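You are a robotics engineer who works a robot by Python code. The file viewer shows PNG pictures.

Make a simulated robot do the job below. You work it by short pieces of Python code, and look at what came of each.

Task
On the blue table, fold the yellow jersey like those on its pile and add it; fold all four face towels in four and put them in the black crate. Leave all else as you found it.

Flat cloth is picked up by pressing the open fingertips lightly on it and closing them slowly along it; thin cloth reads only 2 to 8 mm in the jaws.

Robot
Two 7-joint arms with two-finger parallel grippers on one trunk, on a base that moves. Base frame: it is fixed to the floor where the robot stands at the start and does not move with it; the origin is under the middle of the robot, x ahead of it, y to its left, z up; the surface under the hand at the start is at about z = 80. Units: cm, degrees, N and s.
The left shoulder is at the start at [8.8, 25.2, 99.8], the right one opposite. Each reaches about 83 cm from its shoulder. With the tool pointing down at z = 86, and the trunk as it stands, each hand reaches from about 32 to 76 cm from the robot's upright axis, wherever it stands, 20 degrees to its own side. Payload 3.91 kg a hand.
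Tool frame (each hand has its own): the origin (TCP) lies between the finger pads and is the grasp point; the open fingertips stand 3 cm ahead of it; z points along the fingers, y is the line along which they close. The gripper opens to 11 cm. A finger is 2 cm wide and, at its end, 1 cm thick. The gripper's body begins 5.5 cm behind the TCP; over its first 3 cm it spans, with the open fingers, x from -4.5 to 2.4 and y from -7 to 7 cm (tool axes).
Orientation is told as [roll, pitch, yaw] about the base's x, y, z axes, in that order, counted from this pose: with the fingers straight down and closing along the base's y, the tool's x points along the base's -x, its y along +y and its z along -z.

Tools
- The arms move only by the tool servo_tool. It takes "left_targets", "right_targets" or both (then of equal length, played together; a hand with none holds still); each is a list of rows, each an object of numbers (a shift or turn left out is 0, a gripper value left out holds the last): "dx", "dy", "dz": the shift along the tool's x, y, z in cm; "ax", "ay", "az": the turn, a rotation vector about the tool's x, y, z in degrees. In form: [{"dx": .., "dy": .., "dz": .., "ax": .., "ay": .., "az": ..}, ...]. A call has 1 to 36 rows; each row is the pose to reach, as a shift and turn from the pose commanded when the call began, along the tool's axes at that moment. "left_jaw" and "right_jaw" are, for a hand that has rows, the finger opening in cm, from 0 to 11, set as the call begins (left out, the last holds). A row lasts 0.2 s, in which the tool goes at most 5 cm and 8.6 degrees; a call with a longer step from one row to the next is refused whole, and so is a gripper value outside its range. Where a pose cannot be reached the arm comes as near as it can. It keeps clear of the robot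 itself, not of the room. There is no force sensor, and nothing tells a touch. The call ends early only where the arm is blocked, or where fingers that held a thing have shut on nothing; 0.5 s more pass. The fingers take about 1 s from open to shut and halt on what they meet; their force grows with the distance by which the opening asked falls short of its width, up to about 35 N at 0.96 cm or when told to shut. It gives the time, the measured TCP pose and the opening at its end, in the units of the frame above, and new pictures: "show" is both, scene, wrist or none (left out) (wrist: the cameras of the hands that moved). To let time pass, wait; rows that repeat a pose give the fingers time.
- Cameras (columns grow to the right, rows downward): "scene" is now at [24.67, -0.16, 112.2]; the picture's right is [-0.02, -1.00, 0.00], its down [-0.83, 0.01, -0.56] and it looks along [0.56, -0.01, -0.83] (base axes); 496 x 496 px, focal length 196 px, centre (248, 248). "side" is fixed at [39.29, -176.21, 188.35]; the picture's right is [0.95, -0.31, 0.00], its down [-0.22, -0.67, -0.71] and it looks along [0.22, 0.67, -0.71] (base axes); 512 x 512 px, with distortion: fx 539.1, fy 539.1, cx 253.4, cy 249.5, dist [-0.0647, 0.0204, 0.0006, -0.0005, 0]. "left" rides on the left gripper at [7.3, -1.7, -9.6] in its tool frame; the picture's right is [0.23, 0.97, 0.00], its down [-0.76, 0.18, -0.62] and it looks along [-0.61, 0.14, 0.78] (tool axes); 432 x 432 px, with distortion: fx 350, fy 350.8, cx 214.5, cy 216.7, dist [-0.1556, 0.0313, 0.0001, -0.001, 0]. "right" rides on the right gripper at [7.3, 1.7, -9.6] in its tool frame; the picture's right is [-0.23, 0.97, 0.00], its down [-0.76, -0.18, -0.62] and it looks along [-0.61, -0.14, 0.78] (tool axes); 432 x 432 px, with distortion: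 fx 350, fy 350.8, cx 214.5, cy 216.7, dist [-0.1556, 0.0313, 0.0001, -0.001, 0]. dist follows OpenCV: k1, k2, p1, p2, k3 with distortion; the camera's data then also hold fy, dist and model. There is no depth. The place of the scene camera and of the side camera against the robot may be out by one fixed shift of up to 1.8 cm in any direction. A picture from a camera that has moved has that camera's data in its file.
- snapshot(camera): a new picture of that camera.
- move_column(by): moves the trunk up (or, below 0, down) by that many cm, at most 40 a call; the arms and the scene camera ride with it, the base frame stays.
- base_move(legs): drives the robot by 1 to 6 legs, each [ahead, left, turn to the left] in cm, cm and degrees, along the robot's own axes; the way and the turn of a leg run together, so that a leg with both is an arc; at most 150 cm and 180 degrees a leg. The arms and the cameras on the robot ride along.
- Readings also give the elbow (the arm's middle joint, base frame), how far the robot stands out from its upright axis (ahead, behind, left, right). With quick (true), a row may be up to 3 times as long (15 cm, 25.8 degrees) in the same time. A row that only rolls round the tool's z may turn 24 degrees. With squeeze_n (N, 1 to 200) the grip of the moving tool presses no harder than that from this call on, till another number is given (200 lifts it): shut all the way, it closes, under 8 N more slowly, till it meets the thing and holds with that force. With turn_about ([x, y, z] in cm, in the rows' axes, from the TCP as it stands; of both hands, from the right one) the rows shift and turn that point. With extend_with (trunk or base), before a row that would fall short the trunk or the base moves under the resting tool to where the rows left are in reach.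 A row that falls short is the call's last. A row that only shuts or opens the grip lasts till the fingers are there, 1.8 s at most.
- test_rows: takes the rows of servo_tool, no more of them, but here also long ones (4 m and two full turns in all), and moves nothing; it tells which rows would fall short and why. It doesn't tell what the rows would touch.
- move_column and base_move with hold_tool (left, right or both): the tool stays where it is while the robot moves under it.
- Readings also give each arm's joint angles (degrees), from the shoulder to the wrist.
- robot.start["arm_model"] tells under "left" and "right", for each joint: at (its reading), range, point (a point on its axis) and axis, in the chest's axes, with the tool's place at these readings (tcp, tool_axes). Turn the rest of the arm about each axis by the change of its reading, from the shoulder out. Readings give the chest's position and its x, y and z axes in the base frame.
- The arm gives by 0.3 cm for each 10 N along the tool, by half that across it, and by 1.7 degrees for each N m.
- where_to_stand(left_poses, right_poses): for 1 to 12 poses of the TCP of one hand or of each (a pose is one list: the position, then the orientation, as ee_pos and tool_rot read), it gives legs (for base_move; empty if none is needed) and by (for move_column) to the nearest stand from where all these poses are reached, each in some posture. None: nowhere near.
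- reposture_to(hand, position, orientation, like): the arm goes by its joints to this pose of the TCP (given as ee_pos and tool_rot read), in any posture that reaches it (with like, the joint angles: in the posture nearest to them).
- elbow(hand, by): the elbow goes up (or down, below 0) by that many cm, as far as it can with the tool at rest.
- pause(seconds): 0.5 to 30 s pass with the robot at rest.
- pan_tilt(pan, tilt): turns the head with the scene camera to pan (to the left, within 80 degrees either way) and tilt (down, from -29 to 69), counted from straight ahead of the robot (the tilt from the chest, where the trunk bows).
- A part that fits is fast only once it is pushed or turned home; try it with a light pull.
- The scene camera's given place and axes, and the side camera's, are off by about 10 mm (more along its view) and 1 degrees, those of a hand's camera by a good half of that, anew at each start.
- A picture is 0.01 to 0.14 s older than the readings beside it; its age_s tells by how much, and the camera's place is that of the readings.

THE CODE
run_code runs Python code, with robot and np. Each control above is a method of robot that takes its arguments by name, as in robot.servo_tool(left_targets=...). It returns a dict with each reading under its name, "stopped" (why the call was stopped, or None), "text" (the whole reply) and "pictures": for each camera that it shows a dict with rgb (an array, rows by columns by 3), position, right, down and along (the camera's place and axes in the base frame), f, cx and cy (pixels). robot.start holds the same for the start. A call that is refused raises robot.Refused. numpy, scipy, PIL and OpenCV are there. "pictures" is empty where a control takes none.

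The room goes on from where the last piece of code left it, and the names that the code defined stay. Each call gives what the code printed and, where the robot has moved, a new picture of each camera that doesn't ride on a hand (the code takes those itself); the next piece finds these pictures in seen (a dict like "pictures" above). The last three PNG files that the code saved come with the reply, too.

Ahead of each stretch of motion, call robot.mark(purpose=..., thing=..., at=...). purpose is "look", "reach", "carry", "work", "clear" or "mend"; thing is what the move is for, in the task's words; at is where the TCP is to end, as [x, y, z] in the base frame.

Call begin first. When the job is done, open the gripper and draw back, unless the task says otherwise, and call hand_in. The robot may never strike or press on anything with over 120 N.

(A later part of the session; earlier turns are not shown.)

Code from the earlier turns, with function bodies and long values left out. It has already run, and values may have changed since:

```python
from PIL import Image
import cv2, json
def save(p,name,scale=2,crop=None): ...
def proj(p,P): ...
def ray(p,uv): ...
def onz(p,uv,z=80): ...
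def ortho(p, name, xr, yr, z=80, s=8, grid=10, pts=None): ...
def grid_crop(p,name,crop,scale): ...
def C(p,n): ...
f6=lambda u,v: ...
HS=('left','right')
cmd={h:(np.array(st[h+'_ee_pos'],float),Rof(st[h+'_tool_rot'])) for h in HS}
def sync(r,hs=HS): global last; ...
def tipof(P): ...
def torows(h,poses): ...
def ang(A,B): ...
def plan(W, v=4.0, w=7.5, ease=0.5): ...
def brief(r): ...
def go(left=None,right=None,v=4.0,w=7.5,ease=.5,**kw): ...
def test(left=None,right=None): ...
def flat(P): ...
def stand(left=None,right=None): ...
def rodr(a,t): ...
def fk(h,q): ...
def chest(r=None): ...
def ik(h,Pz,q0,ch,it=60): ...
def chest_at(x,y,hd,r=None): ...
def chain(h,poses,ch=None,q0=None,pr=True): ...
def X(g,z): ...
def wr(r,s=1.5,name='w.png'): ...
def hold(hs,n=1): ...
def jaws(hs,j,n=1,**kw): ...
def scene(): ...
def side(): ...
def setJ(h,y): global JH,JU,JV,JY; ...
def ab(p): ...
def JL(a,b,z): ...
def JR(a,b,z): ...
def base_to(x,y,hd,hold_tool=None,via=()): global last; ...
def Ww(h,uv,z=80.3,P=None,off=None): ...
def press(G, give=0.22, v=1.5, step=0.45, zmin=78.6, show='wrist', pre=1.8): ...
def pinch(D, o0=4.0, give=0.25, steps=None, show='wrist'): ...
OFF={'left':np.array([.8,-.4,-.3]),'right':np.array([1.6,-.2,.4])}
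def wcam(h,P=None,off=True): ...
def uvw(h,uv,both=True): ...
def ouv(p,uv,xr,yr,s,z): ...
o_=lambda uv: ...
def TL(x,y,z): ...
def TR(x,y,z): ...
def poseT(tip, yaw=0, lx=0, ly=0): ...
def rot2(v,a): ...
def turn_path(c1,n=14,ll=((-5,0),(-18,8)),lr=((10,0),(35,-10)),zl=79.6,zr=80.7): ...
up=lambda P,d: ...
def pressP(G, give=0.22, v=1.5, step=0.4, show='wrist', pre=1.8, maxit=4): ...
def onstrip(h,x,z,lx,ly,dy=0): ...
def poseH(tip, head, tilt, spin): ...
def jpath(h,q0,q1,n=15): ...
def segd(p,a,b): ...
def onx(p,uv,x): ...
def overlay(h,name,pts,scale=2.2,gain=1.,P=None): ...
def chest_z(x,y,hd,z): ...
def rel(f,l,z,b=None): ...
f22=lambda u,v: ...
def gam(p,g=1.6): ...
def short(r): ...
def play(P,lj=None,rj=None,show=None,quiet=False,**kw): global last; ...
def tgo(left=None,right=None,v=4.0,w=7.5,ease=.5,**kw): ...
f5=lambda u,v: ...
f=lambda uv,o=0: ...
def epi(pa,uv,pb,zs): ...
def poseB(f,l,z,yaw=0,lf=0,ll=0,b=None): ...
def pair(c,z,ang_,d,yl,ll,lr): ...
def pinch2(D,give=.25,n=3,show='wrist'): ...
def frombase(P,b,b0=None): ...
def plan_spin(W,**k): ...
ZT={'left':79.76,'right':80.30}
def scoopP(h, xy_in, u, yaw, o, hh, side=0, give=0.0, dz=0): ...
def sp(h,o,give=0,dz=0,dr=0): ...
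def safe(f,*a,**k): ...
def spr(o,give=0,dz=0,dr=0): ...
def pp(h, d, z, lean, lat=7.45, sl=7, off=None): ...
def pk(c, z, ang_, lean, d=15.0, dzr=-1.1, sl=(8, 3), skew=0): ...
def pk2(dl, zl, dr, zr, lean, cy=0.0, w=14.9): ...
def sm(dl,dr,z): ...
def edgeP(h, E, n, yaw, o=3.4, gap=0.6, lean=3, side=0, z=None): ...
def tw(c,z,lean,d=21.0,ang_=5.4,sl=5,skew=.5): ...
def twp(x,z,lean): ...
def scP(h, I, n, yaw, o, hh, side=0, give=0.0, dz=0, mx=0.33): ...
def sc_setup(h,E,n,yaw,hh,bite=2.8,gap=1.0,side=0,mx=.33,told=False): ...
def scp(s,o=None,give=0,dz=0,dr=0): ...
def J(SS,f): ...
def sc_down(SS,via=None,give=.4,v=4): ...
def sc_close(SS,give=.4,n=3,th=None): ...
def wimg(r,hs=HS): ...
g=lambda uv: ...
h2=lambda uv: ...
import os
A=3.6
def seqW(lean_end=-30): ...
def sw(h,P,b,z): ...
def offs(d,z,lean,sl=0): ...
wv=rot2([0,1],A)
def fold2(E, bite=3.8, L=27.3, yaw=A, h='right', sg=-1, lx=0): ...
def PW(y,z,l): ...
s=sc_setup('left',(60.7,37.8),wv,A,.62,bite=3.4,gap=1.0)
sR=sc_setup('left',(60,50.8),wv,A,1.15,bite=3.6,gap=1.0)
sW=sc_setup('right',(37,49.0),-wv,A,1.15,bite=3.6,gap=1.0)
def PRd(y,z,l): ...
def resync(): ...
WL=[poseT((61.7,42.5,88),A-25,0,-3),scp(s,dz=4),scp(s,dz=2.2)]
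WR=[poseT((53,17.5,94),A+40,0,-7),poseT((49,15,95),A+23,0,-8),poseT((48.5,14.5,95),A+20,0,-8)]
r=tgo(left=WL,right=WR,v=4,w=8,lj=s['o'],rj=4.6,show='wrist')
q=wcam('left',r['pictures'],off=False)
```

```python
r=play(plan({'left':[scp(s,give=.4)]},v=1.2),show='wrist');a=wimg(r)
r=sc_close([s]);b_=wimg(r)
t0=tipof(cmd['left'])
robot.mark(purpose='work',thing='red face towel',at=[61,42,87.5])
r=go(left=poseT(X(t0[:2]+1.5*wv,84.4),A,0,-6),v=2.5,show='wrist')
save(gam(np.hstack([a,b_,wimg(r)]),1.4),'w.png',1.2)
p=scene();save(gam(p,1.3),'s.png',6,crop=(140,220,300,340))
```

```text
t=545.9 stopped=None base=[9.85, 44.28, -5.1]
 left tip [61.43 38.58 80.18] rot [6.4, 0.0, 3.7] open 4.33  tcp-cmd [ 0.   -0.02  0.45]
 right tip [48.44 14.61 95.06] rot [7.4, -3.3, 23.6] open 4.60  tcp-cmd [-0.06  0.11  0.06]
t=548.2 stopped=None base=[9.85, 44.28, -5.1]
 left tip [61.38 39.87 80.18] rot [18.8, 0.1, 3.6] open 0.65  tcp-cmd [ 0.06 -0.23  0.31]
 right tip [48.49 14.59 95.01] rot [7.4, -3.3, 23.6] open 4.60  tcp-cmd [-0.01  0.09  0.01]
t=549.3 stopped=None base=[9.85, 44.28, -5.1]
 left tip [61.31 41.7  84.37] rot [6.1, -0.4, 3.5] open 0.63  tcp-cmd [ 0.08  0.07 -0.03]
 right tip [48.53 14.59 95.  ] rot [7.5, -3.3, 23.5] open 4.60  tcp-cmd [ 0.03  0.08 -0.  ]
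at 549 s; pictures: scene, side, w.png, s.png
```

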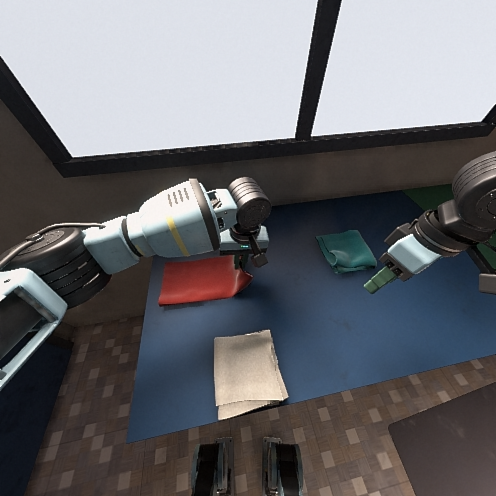

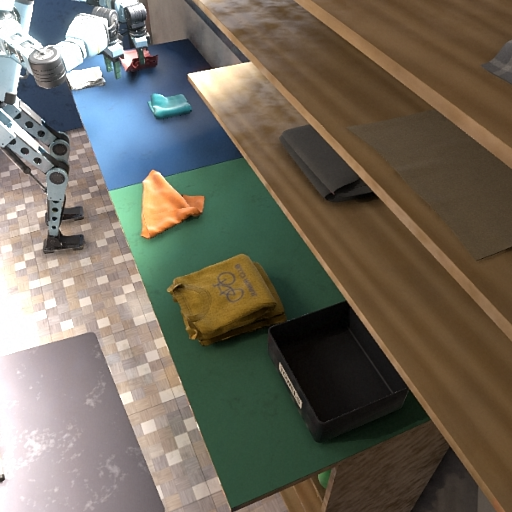

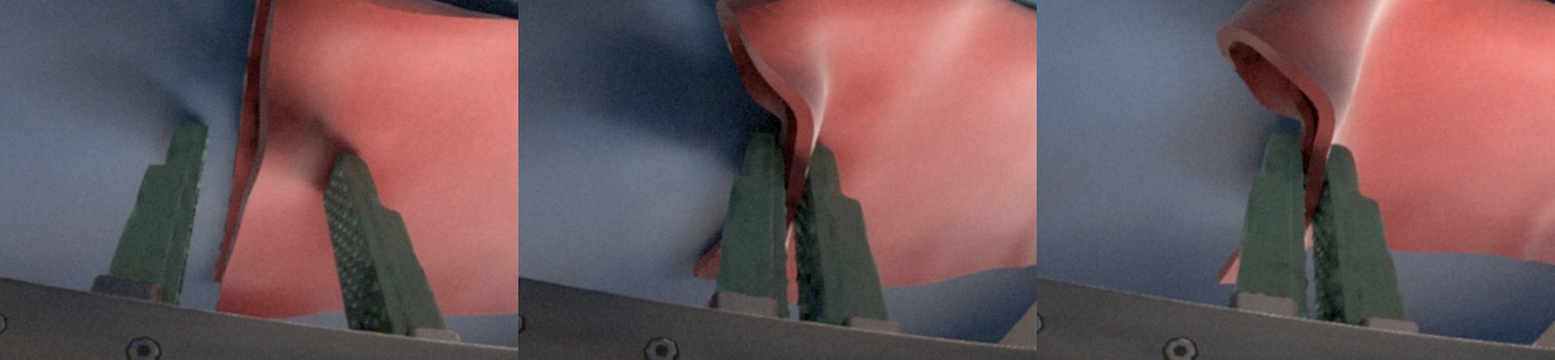

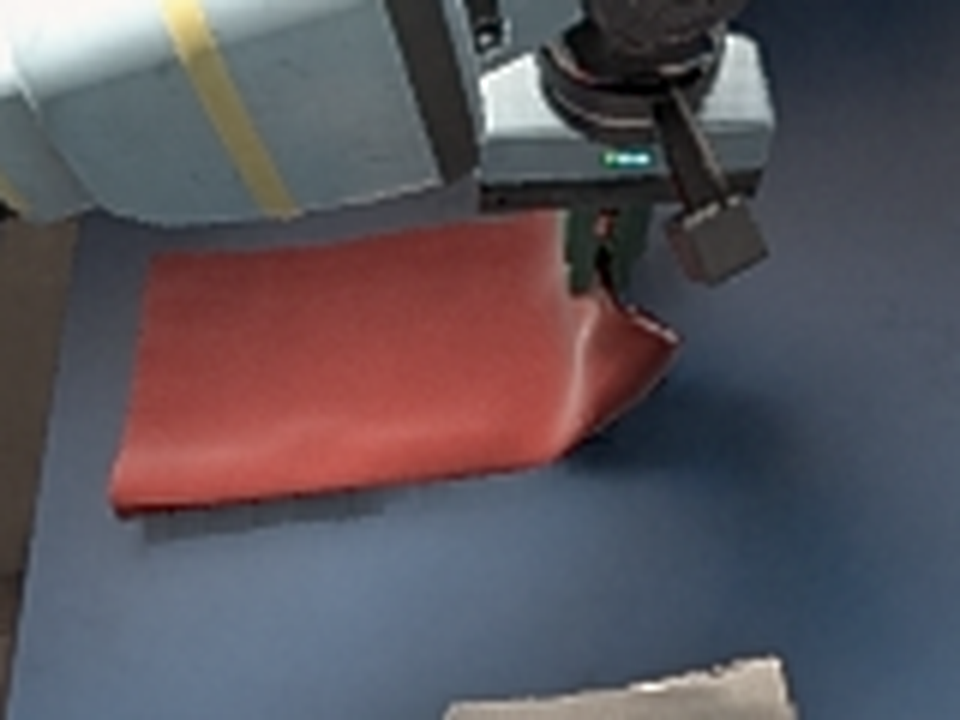

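```python
g6=lambda uv,c=(140,220),k=6:((uv[0]+.5)/k-.5+c[0],(uv[1]+.5)/k-.5+c[1])
E1=onz(p,g6((152,256)),80.6);E2=onz(p,g6((112,510)),80.6);print(E1.round(1),E2.round(1))
ye=(E1[1]+E2[1])/2-2.7+OFF['left'][1];print(ye)
assert 61<ye<62.8
def PRd(y,z,l): return poseT((61.3-(y-41)*np.tan(np.radians(4.0)),y,z),A,*(wv*l))
robot.mark(purpose='work',thing='red face towel',at=list(map(float,PRd(ye,82.3,32)[0])))
r=tgo(left=[PRd(45.5,87.6,2),PRd(51.5,88.6,12),PRd(57.7,86.1,23),PRd(ye,82.3,32)],v=3,show='wrist')
save(gam(r['pictures']['left'],1.4),'w.png',1.5)
p=scene();save(gam(p,1.3),'s.png',6,crop=(120,220,280,340))
```

```text
[66.6 64.5 80.6] [53.  64.  80.6]
61.173771114663914
t=551.7 stopped=None base=[9.85, 44.28, -5.1]
 left tip [59.94 61.25 82.27] rot [-32.2, 0.0, 3.7] open 0.63  tcp-cmd [ 0.05  0.09 -0.03]
 right tip [48.53 14.57 95.  ] rot [7.5, -3.3, 23.5] open 4.60  tcp-cmd [ 0.03  0.06 -0.  ]
at 552 s; pictures: scene, side, w.png, s.png
```

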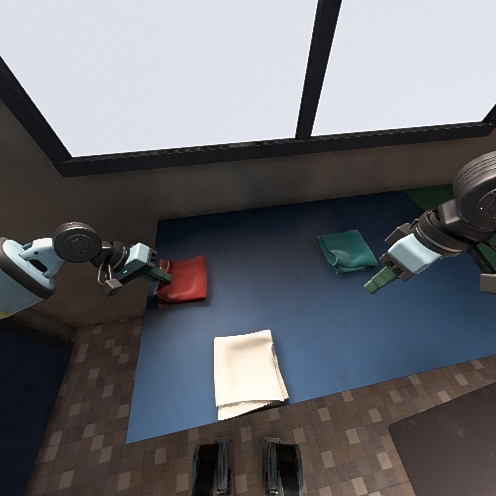

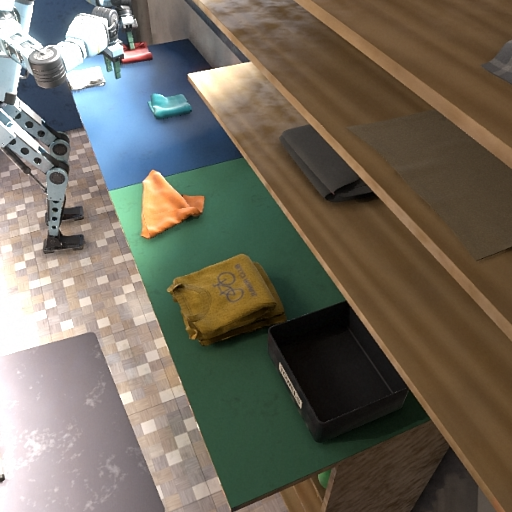

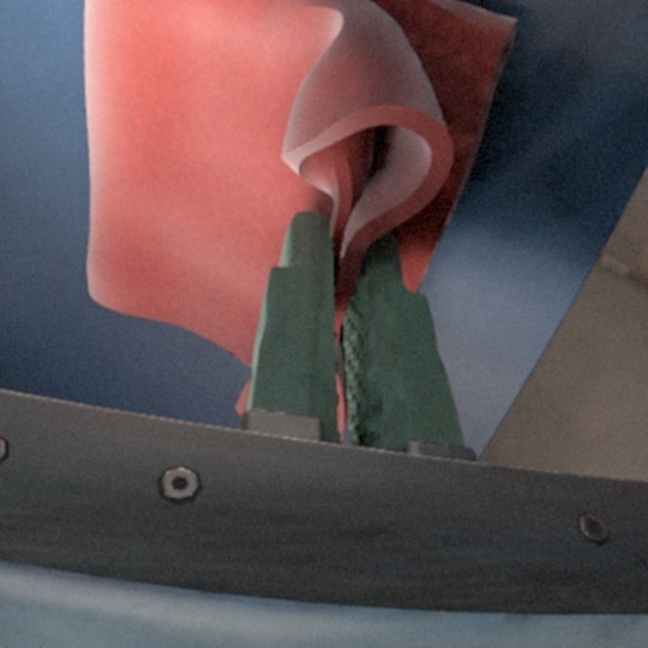

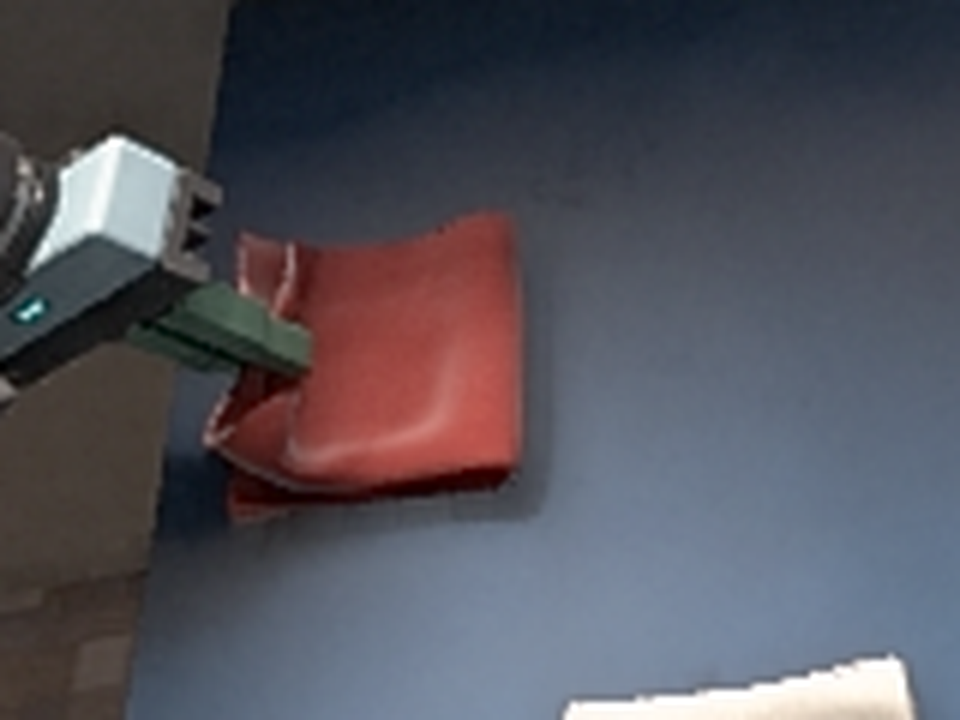

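```python
robot.mark(purpose='clear',thing='red face towel',at=[60,63,94])
r=tgo(left=PRd(ye+.5,82.2,32),v=1.5,quiet=True)
r=safe(jaws,['left'],2.4,quiet=True)
r=tgo(left=[PRd(ye+4.2,82.2,27),PRd(ye+6,85.5,15),PRd(ye+2,91,2)],v=3.2,show='wrist')
save(gam(r['pictures']['left'],1.4),'w.png',1.5)
p=scene();save(gam(p,1.3),'s.png',6,crop=(120,220,280,340))
ortho(dict(p,rgb=gam(p,1.4)),'o.png',(24,72),(30,70),81,18,2)
```

```text
t=559.2 stopped=None base=[9.85, 44.28, -5.1]
 left tip [59.74 63.22 91.03] rot [-2.1, 0.1, 3.6] open 2.43  tcp-cmd [-0.    0.05  0.03]
 right tip [48.54 14.6  94.99] rot [7.5, -3.2, 23.6] open 4.60  tcp-cmd [ 0.04  0.09 -0.01]
at 559 s; pictures: scene, side, w.png, s.png, o.png
```

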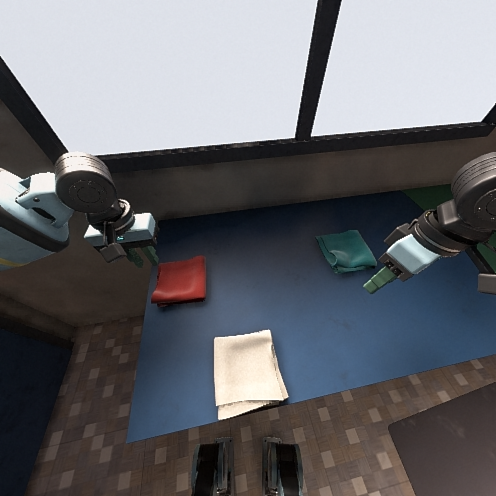

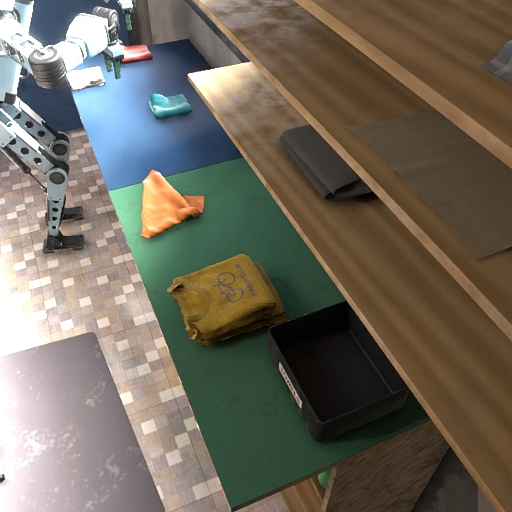

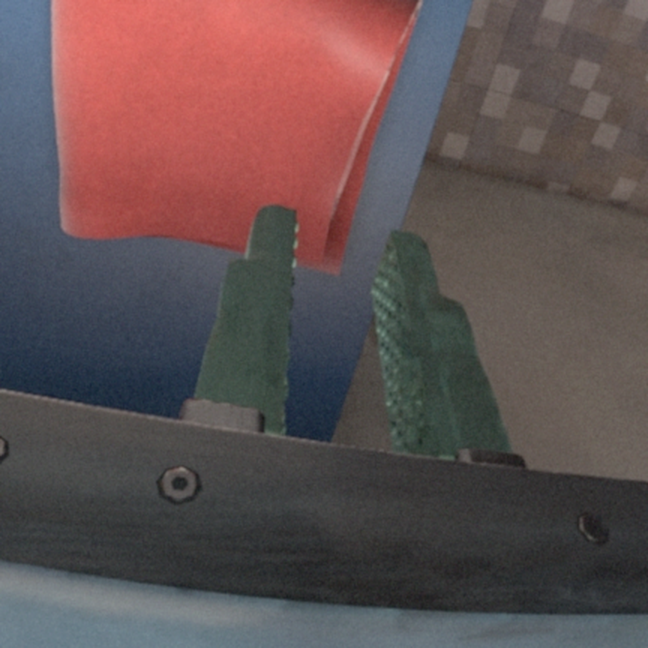

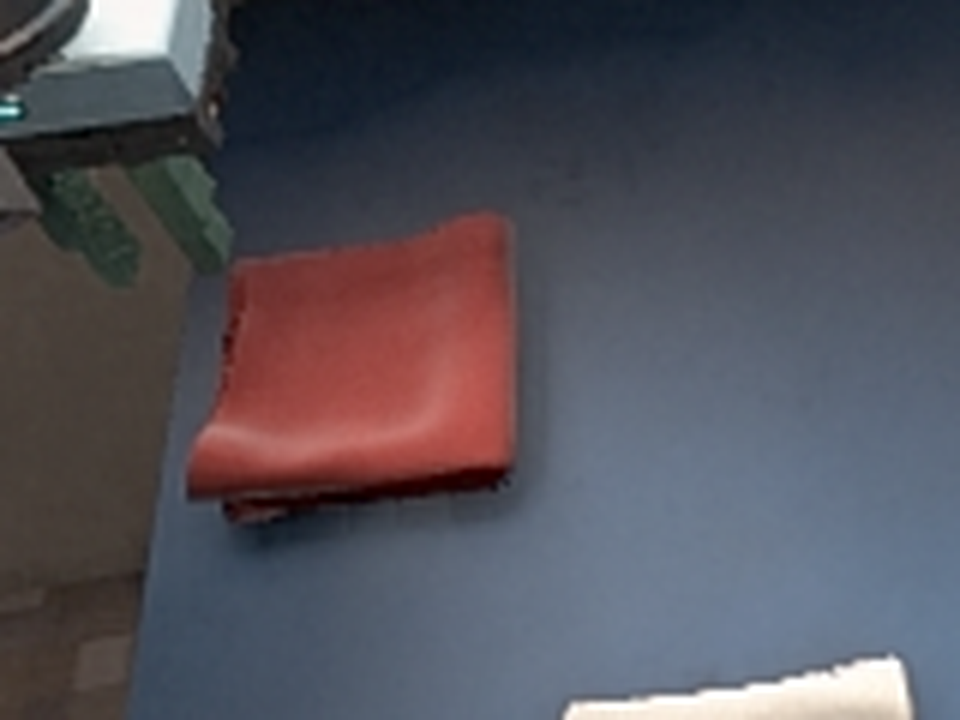

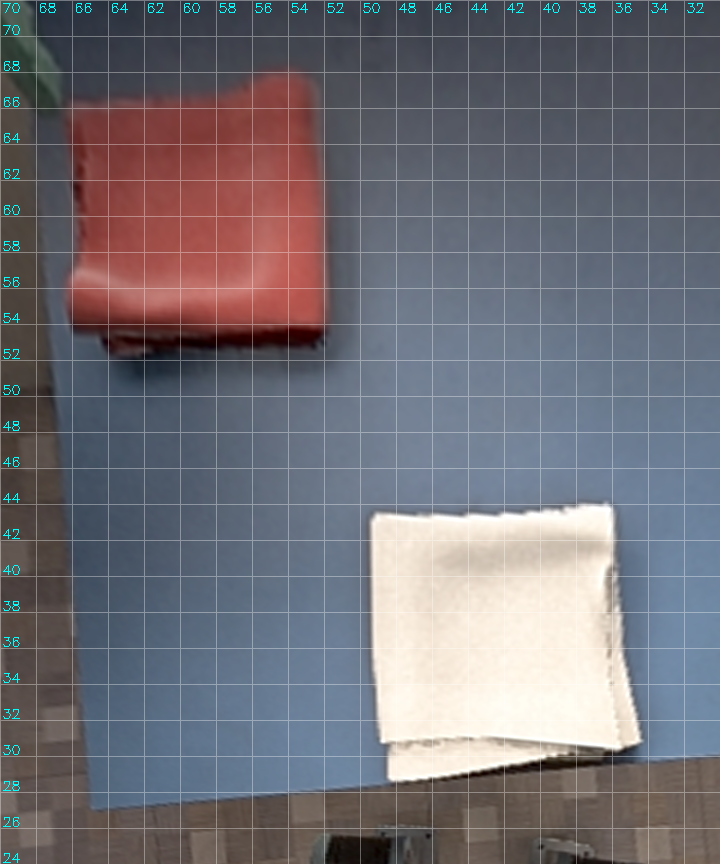

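```python
sd=side();im=np.mean([robot.snapshot(camera='side')['pictures']['side']['rgb'].astype(float) for _ in range(3)],0)
grid_crop(dict(rgb=gam(im,2.0)),'c.png',(255,290,420,450),6)
fs=sorted(os.listdir('pics'));print(len(fs),fs[:6],fs[-6:])
```

```text
1598 ['000_left.json', '000_left.png', '000_right.json', '000_right.png', '000_scene.json', '000_scene.png'] ['799_side.json', '799_side.png', '800_side.json', '800_side.png', '801_side.json', '801_side.png']
at 559 s; pictures: c.png
```

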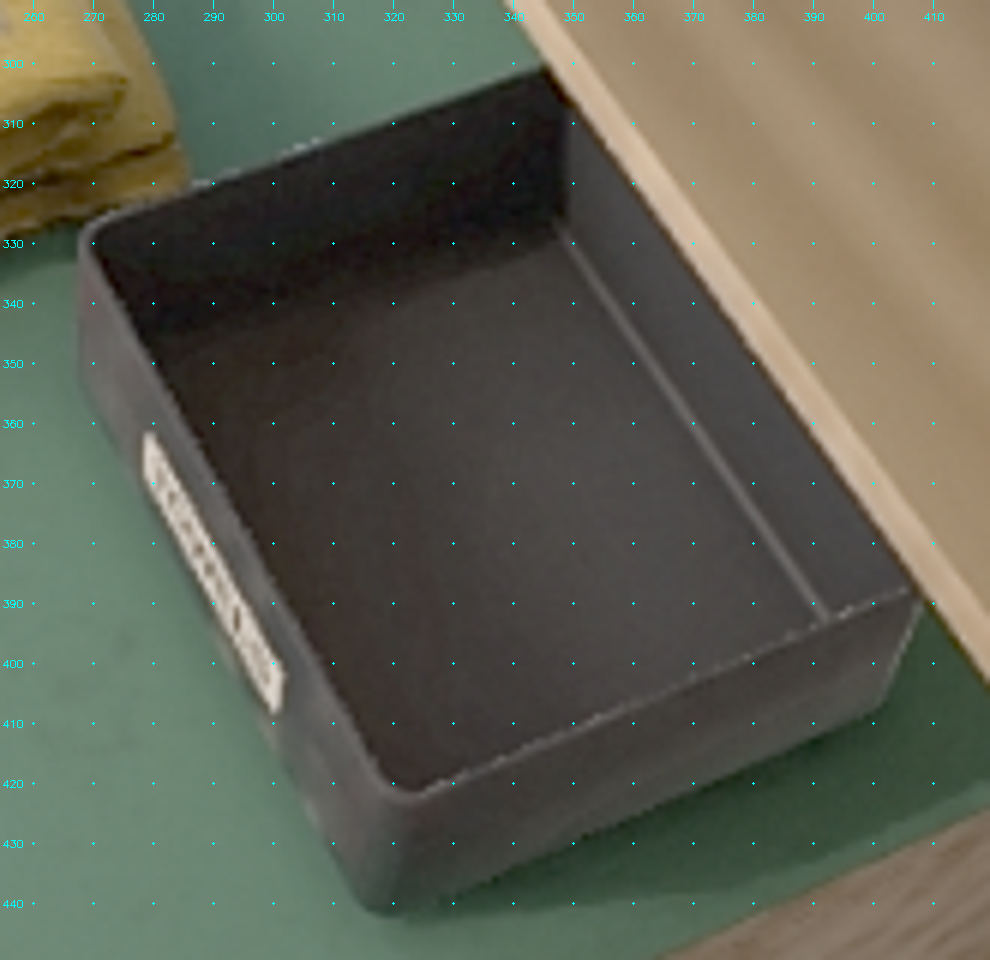

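```python
for nm,uv,z in [('bot NL',(268,353),79.9),('bot NR',(317,443.5),79.9),('bot FR',(402,407),79.9),('inner FL',(348,328),80.3),('inner far',(391.5,392.5),80.3)]: print(nm,onz(sd,uv,z).round(1))
for z in (87,88,89,90,91):
    print(z,[onz(sd,uv,z)[:2].round(1).tolist() for uv in [(267,327),(346,300),(409,387),(320,424.5)]])
import json
c=[]
for fn in fs:
    if fn.endswith('scene.json'):
        j=json.load(open('pics/'+fn))
        if 'position' in j:
            j['rgb']=None;uv=proj(j,np.array([76,-120,85.]))
            if 20<uv[0]<476 and 20<uv[1]<476: c.append((fn,np.round(j['position'],0).tolist(),uv.round().tolist()))
print(len(c));[print(x) for x in c[::max(1,len(c)//25)]]
```

```text
bot NL [  64.5 -108.2   79.9]
bot NR [  66.8 -132.8   79.9]
bot FR [  87.9 -131.    79.9]
inner FL [  85.6 -107.8   80.3]
inner far [  87.3 -127.2   80.3]
87 [[64.9, -105.8], [85.8, -104.3], [88.4, -130.3], [67.1, -132.2]]
88 [[64.7, -106.5], [85.3, -105.0], [87.9, -130.8], [66.8, -132.6]]
89 [[64.4, -107.2], [84.9, -105.7], [87.4, -131.2], [66.5, -133.0]]
90 [[64.2, -107.9], [84.4, -106.4], [87.0, -131.7], [66.3, -133.5]]
91 [[63.9, -108.6], [83.9, -107.1], [86.5, -132.2], [66.0, -133.9]]
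57
('003_scene.json', [22.0, -9.0, 114.0], [283.0, 127.0])
('012_scene.json', [22.0, -9.0, 114.0], [283.0, 127.0])
('197_scene.json', [3.0, -15.0, 136.0], [197.0, 166.0])
('200_scene.json', [21.0, -63.0, 135.0], [313.0, 200.0])
('204_scene.json', [21.0, -63.0, 135.0], [313.0, 200.0])
('209_scene.json', [21.0, -63.0, 135.0], [313.0, 200.0])
('218_scene.json', [20.0, -63.0, 135.0], [313.0, 200.0])
('223_scene.json', [20.0, -63.0, 135.0], [313.0, 200.0])
('228_scene.json', [21.0, -63.0, 135.0], [313.0, 200.0])
('236_scene.json', [21.0, -63.0, 135.0], [313.0, 200.0])
('241_scene.json', [21.0, -63.0, 135.0], [313.0, 200.0])
('249_scene.json', [21.0, -63.0, 135.0], [313.0, 199.0])
('255_scene.json', [26.0, -66.0, 118.0], [327.0, 168.0])
('259_scene.json', [20.0, 8.0, 118.0], [470.0, 138.0])
('532_scene.json', [28.0, -94.0, 134.0], [353.0, 252.0])
('537_scene.json', [28.0, -94.0, 134.0], [353.0, 252.0])
('542_scene.json', [28.0, -94.0, 134.0], [353.0, 252.0])
('547_scene.json', [28.0, -94.0, 134.0], [353.0, 252.0])
('552_scene.json', [28.0, -94.0, 134.0], [353.0, 252.0])
('557_scene.json', [28.0, -94.0, 134.0], [353.0, 252.0])
('565_scene.json', [28.0, -94.0, 134.0], [353.0, 252.0])
('570_scene.json', [28.0, -94.0, 134.0], [353.0, 252.0])
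('572_scene.json', [28.0, -94.0, 134.0], [353.0, 252.0])
('574_scene.json', [28.0, -94.0, 134.0], [353.0, 252.0])
('578_scene.json', [28.0, -94.0, 134.0], [353.0, 252.0])
('582_scene.json', [28.0, -94.0, 134.0], [353.0, 252.0])
('587_scene.json', [28.0, -94.0, 134.0], [353.0, 252.0])
('594_scene.json', [41.0, -80.0, 117.0], [459.0, 250.0])
('604_scene.json', [41.0, -80.0, 117.0], [458.0, 251.0])
at 559 s; pictures: none, as the robot has not moved
```

```python
def oldpic(n,cam='scene'):
    j=json.load(open('pics/%s_%s.json'%(n,cam)));j['rgb']=np.array(Image.open('pics/%s_%s.png'%(n,cam)).convert('RGB'));return C(j,cam)
ims=[gam(oldpic(n),1.8) for n in ('532','570','587','197')]
save(np.vstack([np.hstack(ims[:2]),np.hstack(ims[2:])]),'a.png',1.4)
```

```text
at 559 s; pictures: a.png
```

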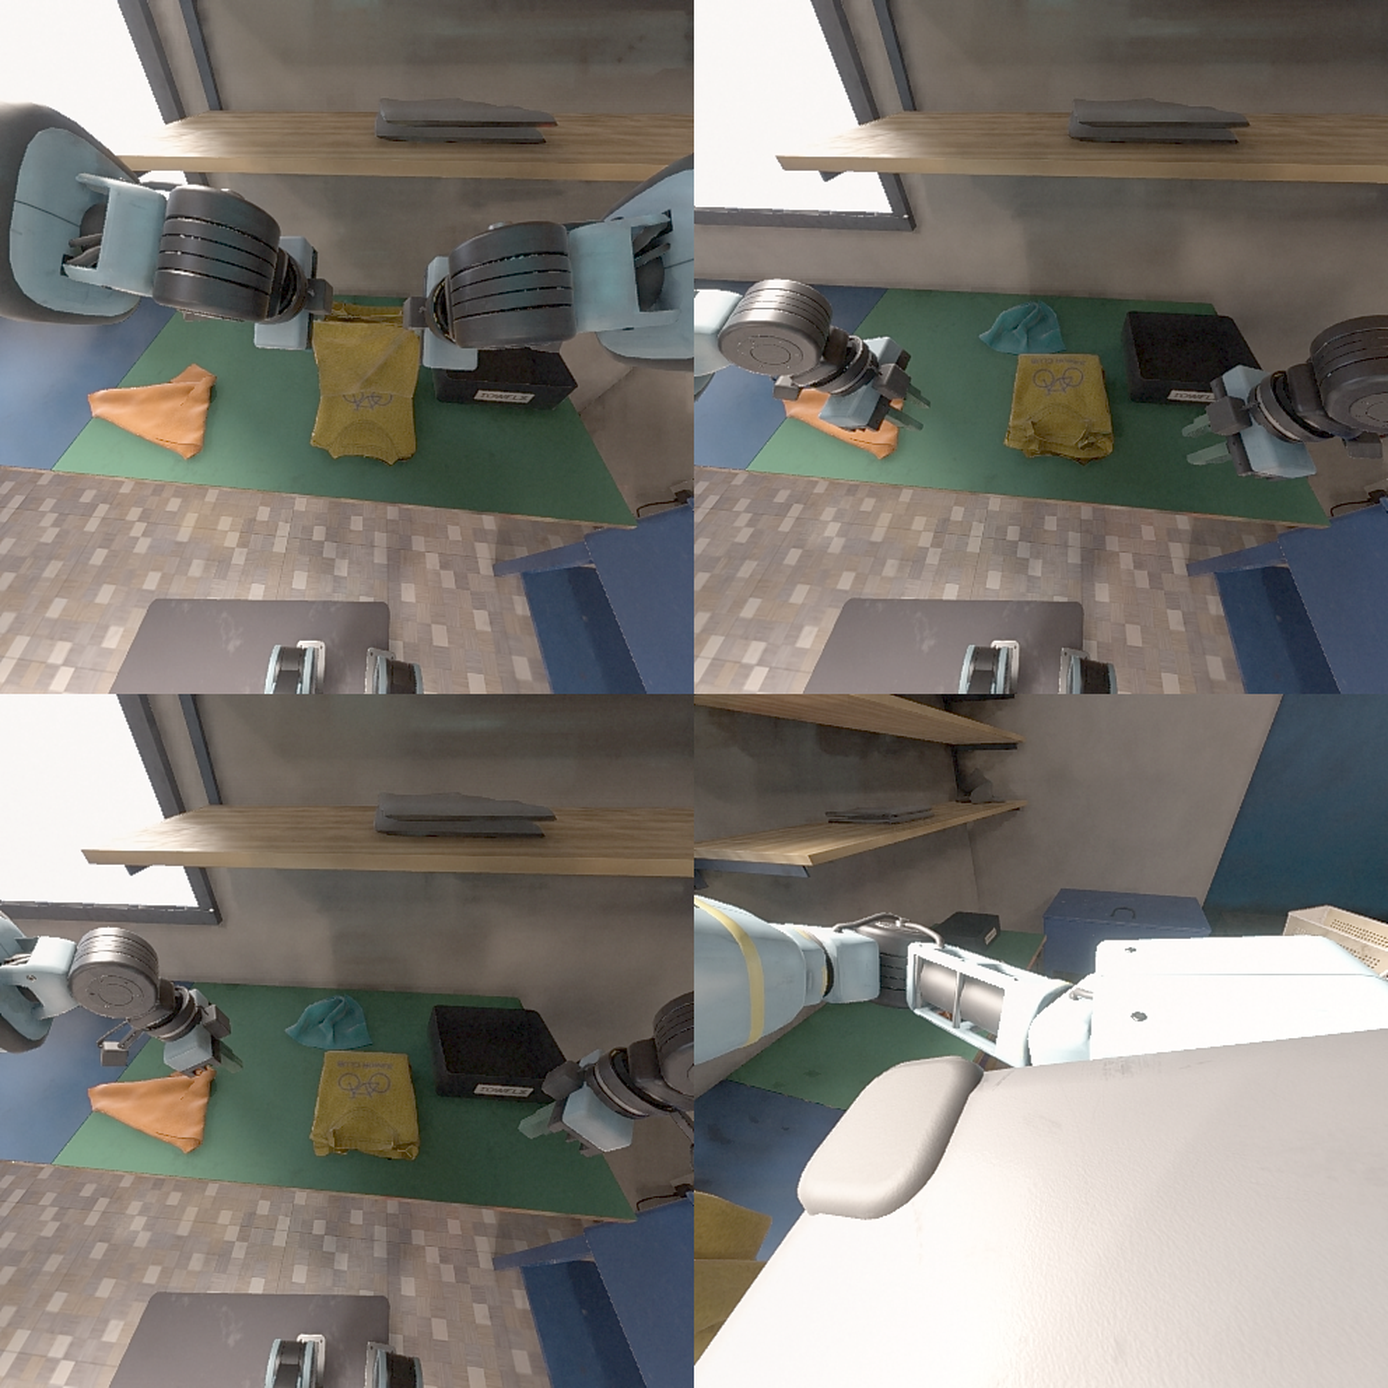

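```python
S1=oldpic('587');S1['rgb']=np.mean([oldpic(n)['rgb'] for n in ('587',)],0)
def boxpts(c,yaw,lx,ly,z): return np.array([X(np.array(c)+rot2([a*lx/2,b*ly/2],yaw),z) for a,b in ((-1,1),(1,1),(1,-1),(-1,-1))])
def drawbox(p,crop,k,B,gm=2.2):
    im=np.array(Image.fromarray(gam(p,gm)).crop(crop).resize(((crop[2]-crop[0])*k,(crop[3]-crop[1])*k),Image.BICUBIC))
    for z,col in ((79.9,(0,255,255)),(B[4],(255,0,255))):
        uv=(proj(p,boxpts(*B[:4],z))-crop[:2]+.5)*k
        cv2.polylines(im,[uv.astype(np.int32)],True,col,1)
    return im
CR=((76.0,-119.9),4.6,21.3,25.3,90.0)
a=drawbox(S1,(295,210,425,310),6,CR,2.6);b_=drawbox(dict(sd,rgb=im),(260,295,415,445),4,CR)
save(np.hstack([a,b_]),'a.png',1)
```

```text
at 559 s; pictures: a.png
```

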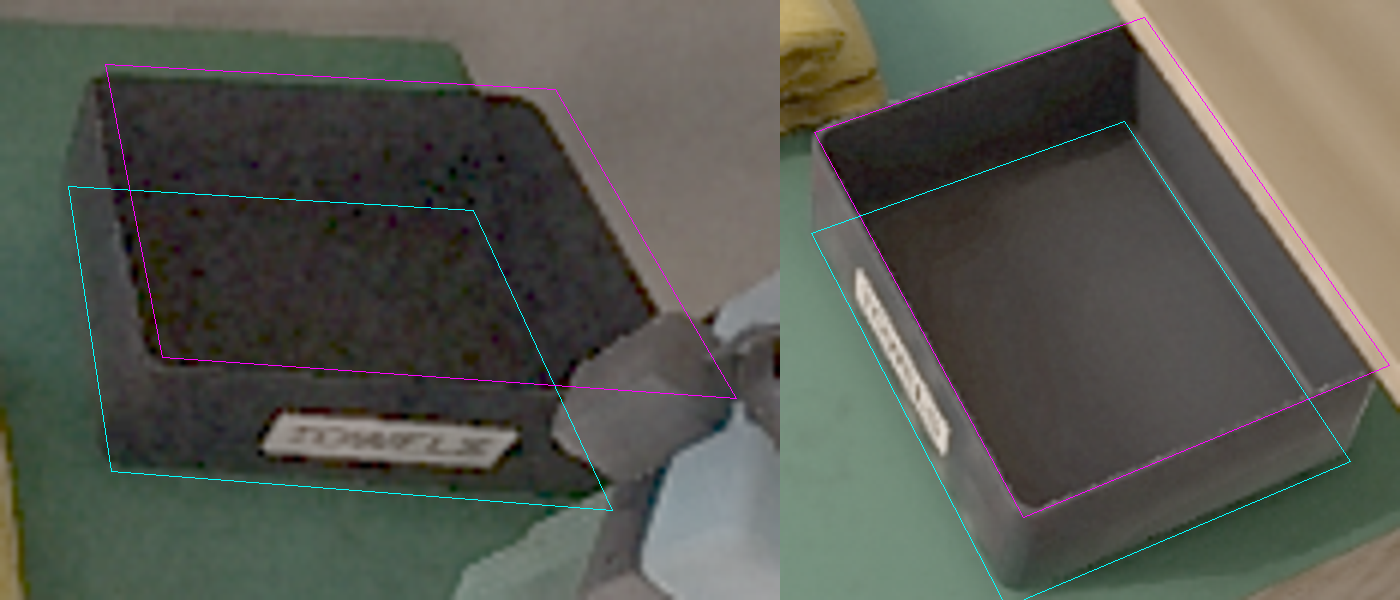

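```python
sW=sc_setup('left',(36.4,49.1),-rot2([0,1],2.5),2.5,1.15,bite=3.8,gap=1.2)
sR=sc_setup('right',(59.8,51.9),rot2([0,1],3.5),3.5,1.15,bite=3.8,gap=1.2)
WL=[poseT((47,60,92),A,0,6),poseT((38.5,50.5,88),A,0,10),scp(sW,dz=3)]
WR=[poseT((56,28,94),A+10,0,-9),poseT((61,48,89),A,0,-11),scp(sR,dz=3)]
print(test(left=WL+[scp(sW,give=.4),scp(sW,o=1.2,give=.4)],right=WR+[scp(sR,give=.4),scp(sR,o=1.2,give=.4)]))
robot.mark(purpose='reach',thing='white and red face towels',at=list(map(float,scp(sW)[0])))
r=tgo(left=WL,right=WR,v=4,lj=5.0,rj=5.0,show='wrist')
ims=[]
for s_ in (sW,sR):
    h=s_['h'];q=wcam(h,r['pictures'],off=False);c=s_['I']-2*s_['n']
    ortho(dict(q,rgb=gam(q,1.2)),'a.png',(int(c[0])-8,int(c[0])+9),(int(c[1])-7,int(c[1])+7),ZT[h]+1.1,42,1,pts=[s_['I'],s_['I']-s_['n']*s_['o']]);ims.append(np.array(Image.open('a.png')))
save(np.hstack(ims),'o.png',1);wr(r)
```

```text
every row is in reach
t=562.0 stopped=None base=[9.85, 44.28, -5.1]
 left tip [37.25 47.4  83.44] rot [-10.9, 0.0, 2.6] open 5.03  tcp-cmd [-0.01  0.04  0.01]
 right tip [61.34 53.06 84.02] rot [10.8, -0.1, 3.6] open 4.99  tcp-cmd [ 0.02  0.03 -0.03]
at 562 s; pictures: scene, side, a.png, o.png, w.png
```

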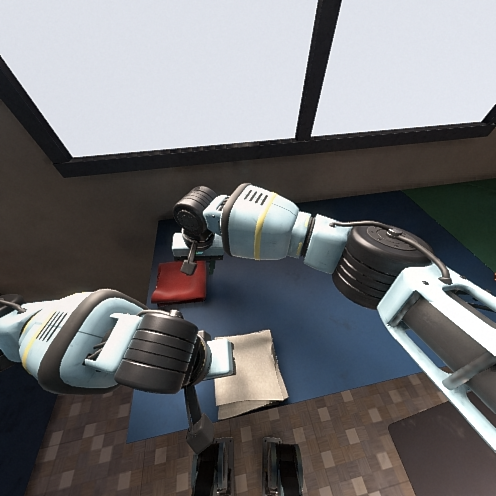

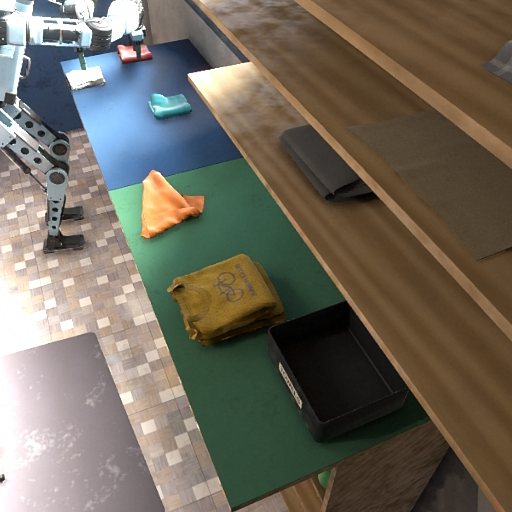

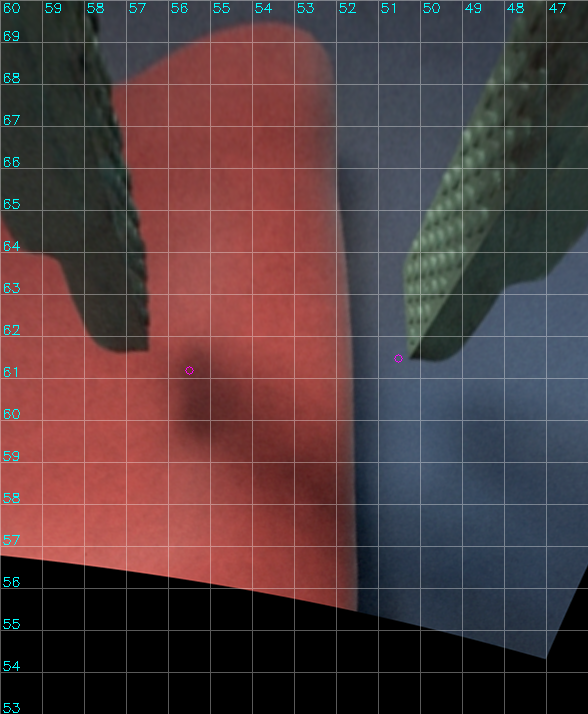

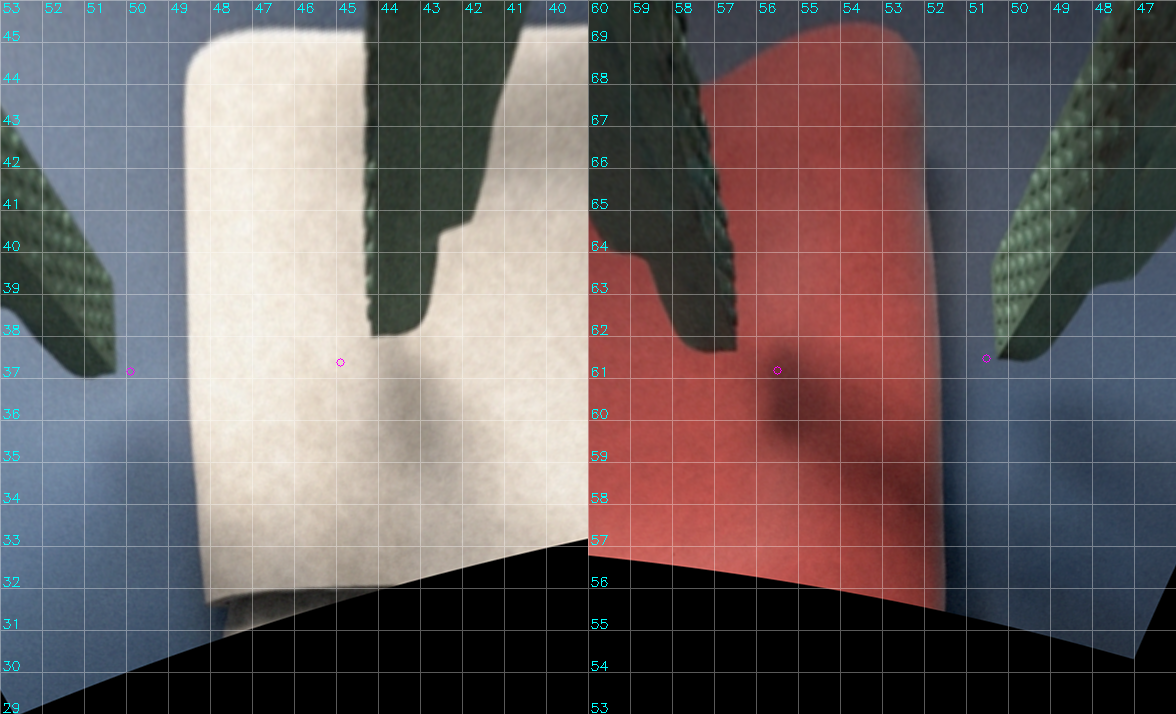

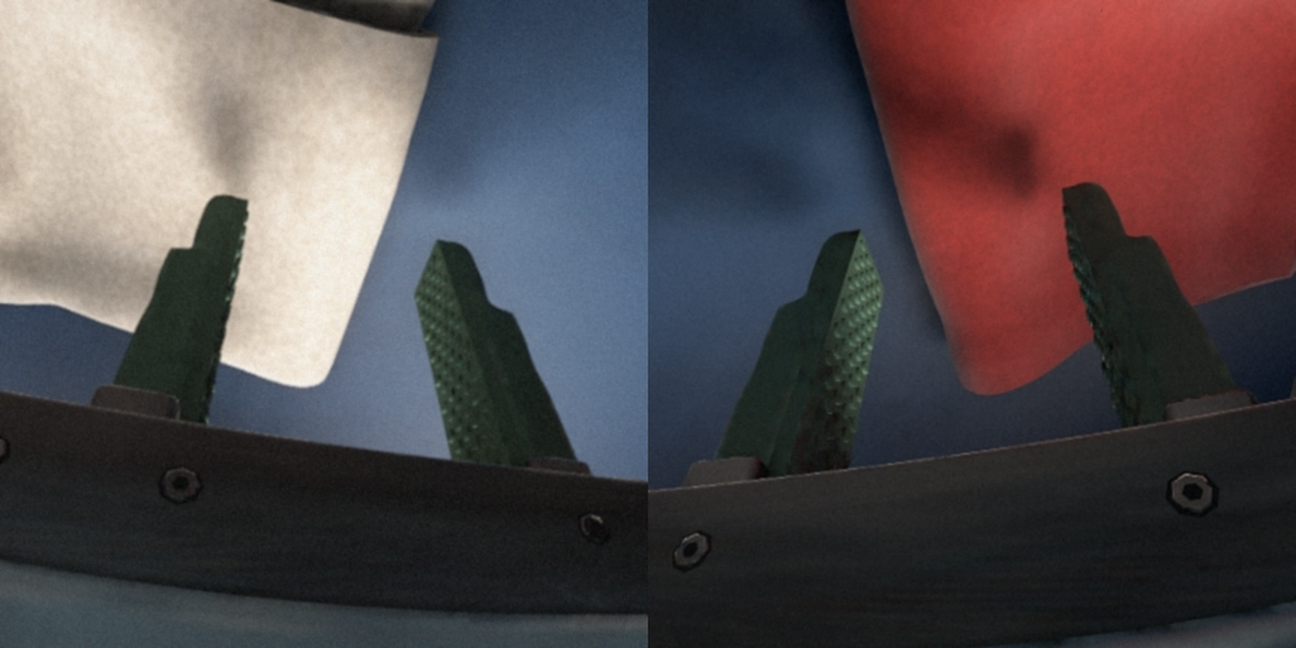

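```python
sW['I']=sW['I']+[.4,-.15]
r=play(plan({s_['h']:[scp(s_,give=.4)] for s_ in (sW,sR)},v=1.2),show='wrist');a=wimg(r)
r=sc_close([sW,sR]);b_=wimg(r)
T0={h:tipof(cmd[h]) for h in HS}
robot.mark(purpose='carry',thing='white and red face towels',at=[50,50,89])
def held(s_,d,z,l): return poseT(X(T0[s_['h']][:2]+d*s_['n'],z+OFF[s_['h']][2]),s_['yaw'],*(-s_['n']*l))
r=go(left=held(sW,1.2,85.5,20),right=held(sR,1.2,85.5,20),v=2.2,show='wrist')
save(gam(np.vstack([a,b_,wimg(r)]),1.2),'w.png',1.3)
p=scene();save(gam(p,1.3),'s.png',4,crop=(110,210,340,440))
```

```text
t=563.2 stopped=None base=[9.85, 44.28, -5.1]
 left tip [37.6  47.23 80.61] rot [-11.0, 0.0, 2.5] open 5.03  tcp-cmd [-0.05  0.02  0.57]
 right tip [61.36 53.06 81.  ] rot [11.3, -0.1, 3.6] open 4.99  tcp-cmd [0.04 0.   0.34]
t=566.3 stopped=None base=[9.85, 44.28, -5.1]
 left tip [37.73 45.58 80.88] rot [-20.0, -0.5, 2.4] open 1.30  tcp-cmd [-0.02 -0.07  0.55]
 right tip [61.3  54.63 81.35] rot [19.3, -0.3, 3.5] open 1.06  tcp-cmd [0.06 0.06 0.41]
t=567.4 stopped=None base=[9.85, 44.28, -5.1]
 left tip [37.78 44.52 85.22] rot [-20.0, -0.1, 2.2] open 1.23  tcp-cmd [0.01 0.04 0.02]
 right tip [61.24 55.82 85.94] rot [19.8, 0.0, 3.4] open 1.00  tcp-cmd [0.09 0.07 0.04]
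at 567 s; pictures: scene, side, w.png, s.png
```

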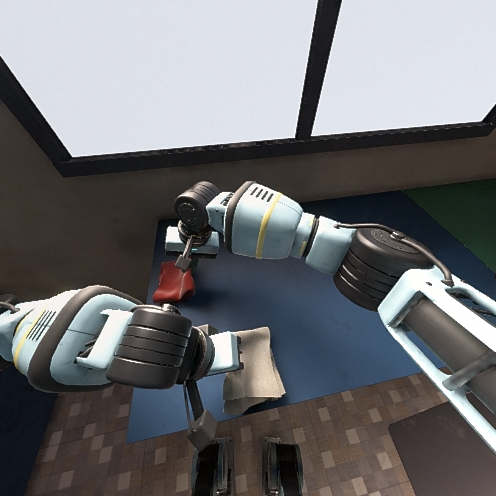

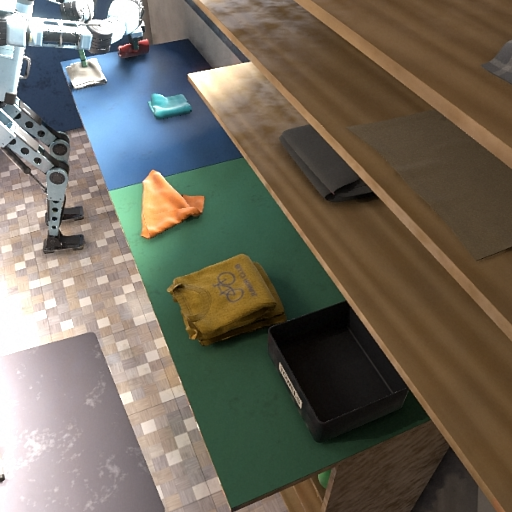

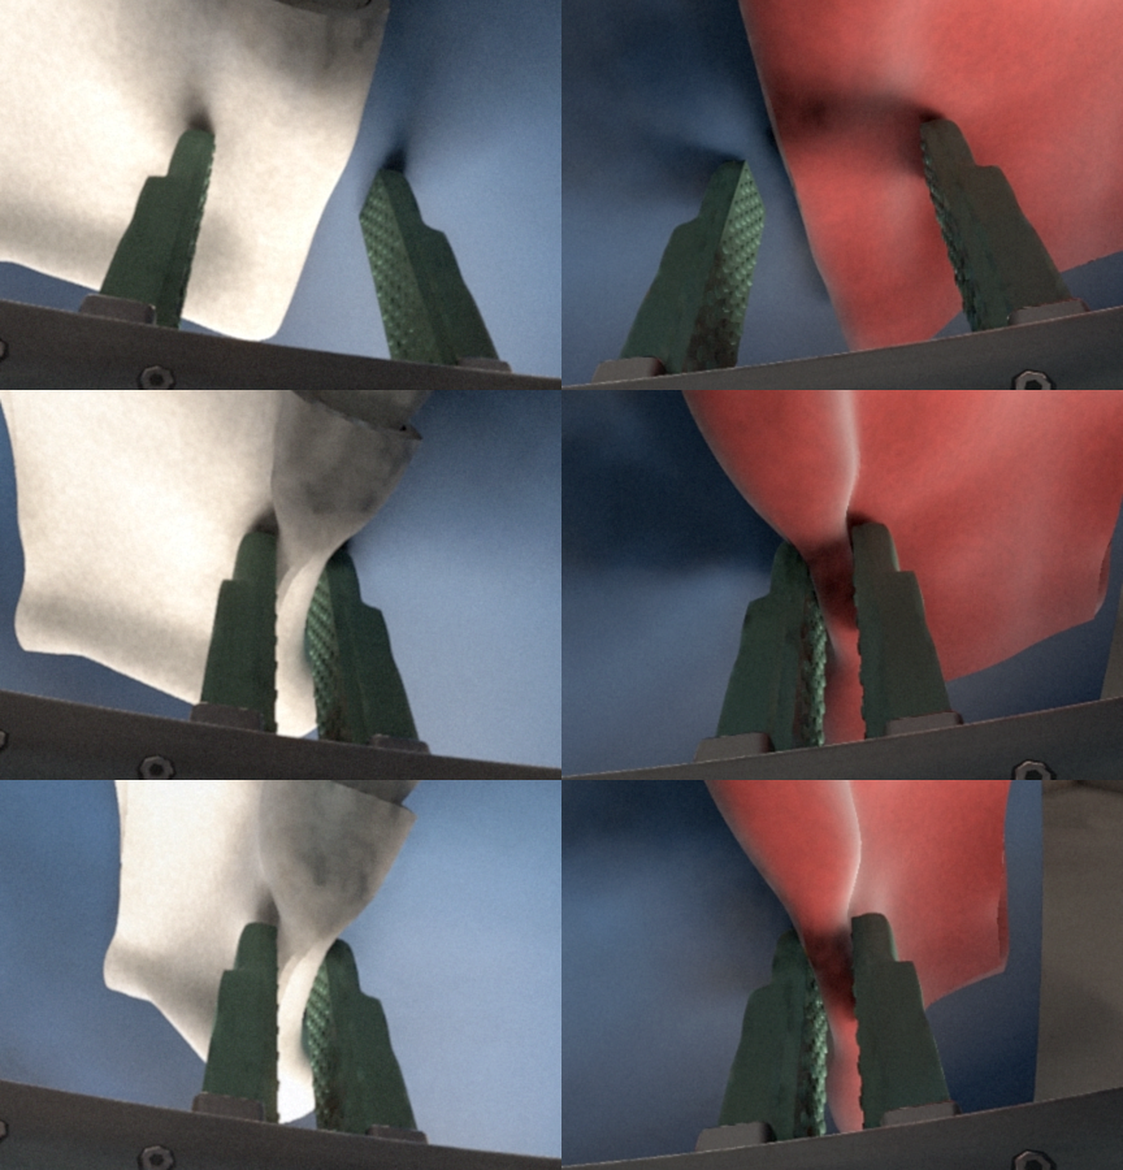

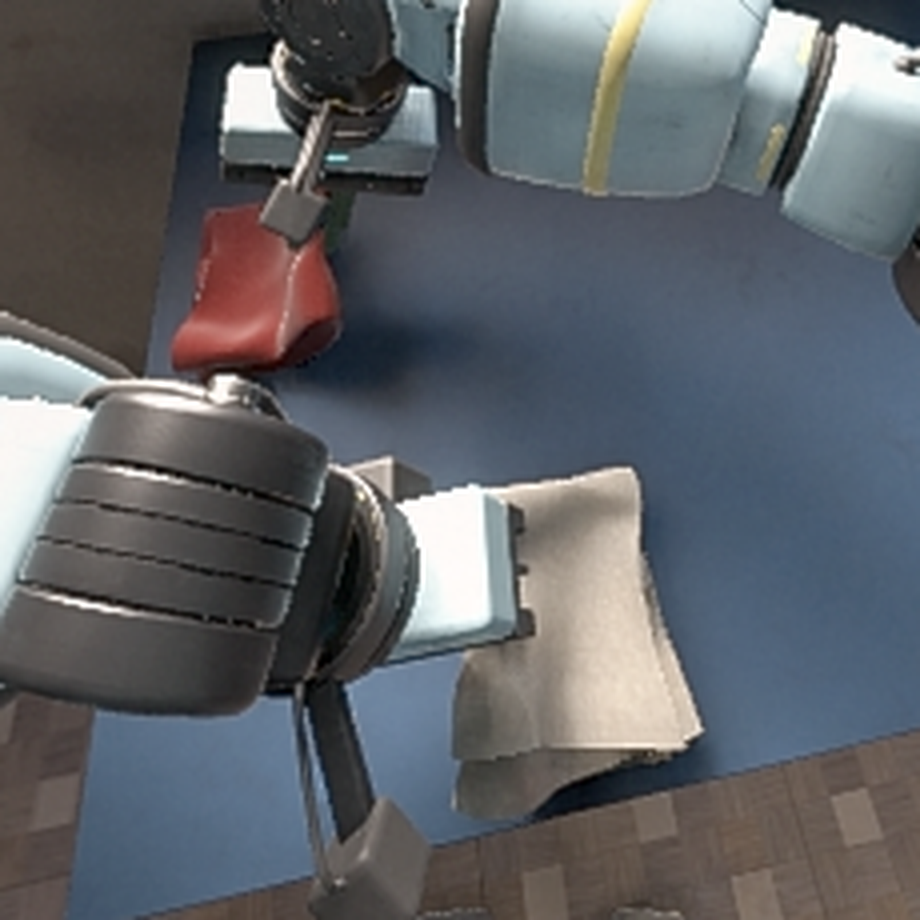

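```python
Pa=oldpic('197');Pb=oldpic('204')
save(np.hstack([gam(Pa,1.8),gam(Pb,1.8)]),'a.png',1.5)
k=lambda uv:((uv[0]-694+.5)/1.4-.5,(uv[1]-694+.5)/1.4-.5)
for nm,uv,z in [('cab top FL',(1045,917),86),('cab top FR',(1211,934),86),('cab top BL',(1060,889),86),('cab top BR',(1200,897),86)]: print(nm,onz(Pa,k(uv),z).round(1))
for uv in [(972,850),(978,900),(955,745)]:
    o,d=ray(Pa,k(uv));t=(92.5-.095*(o[1]+5)-o[0])/(d[0]+.095*d[1]);print('corner',(o+t*d).round(1))
```

```text
cab top FL [  47.5 -144.1   86. ]
cab top FR [ -25.8 -148.5   86. ]
cab top BL [  53.4 -188.4   86. ]
cab top BR [ -23.9 -198.7   86. ]
corner [ 110.1 -189.8  102.2]
corner [ 109.8 -187.3   74.7]
corner [ 110.  -188.8  145.4]
at 567 s; pictures: a.png
```

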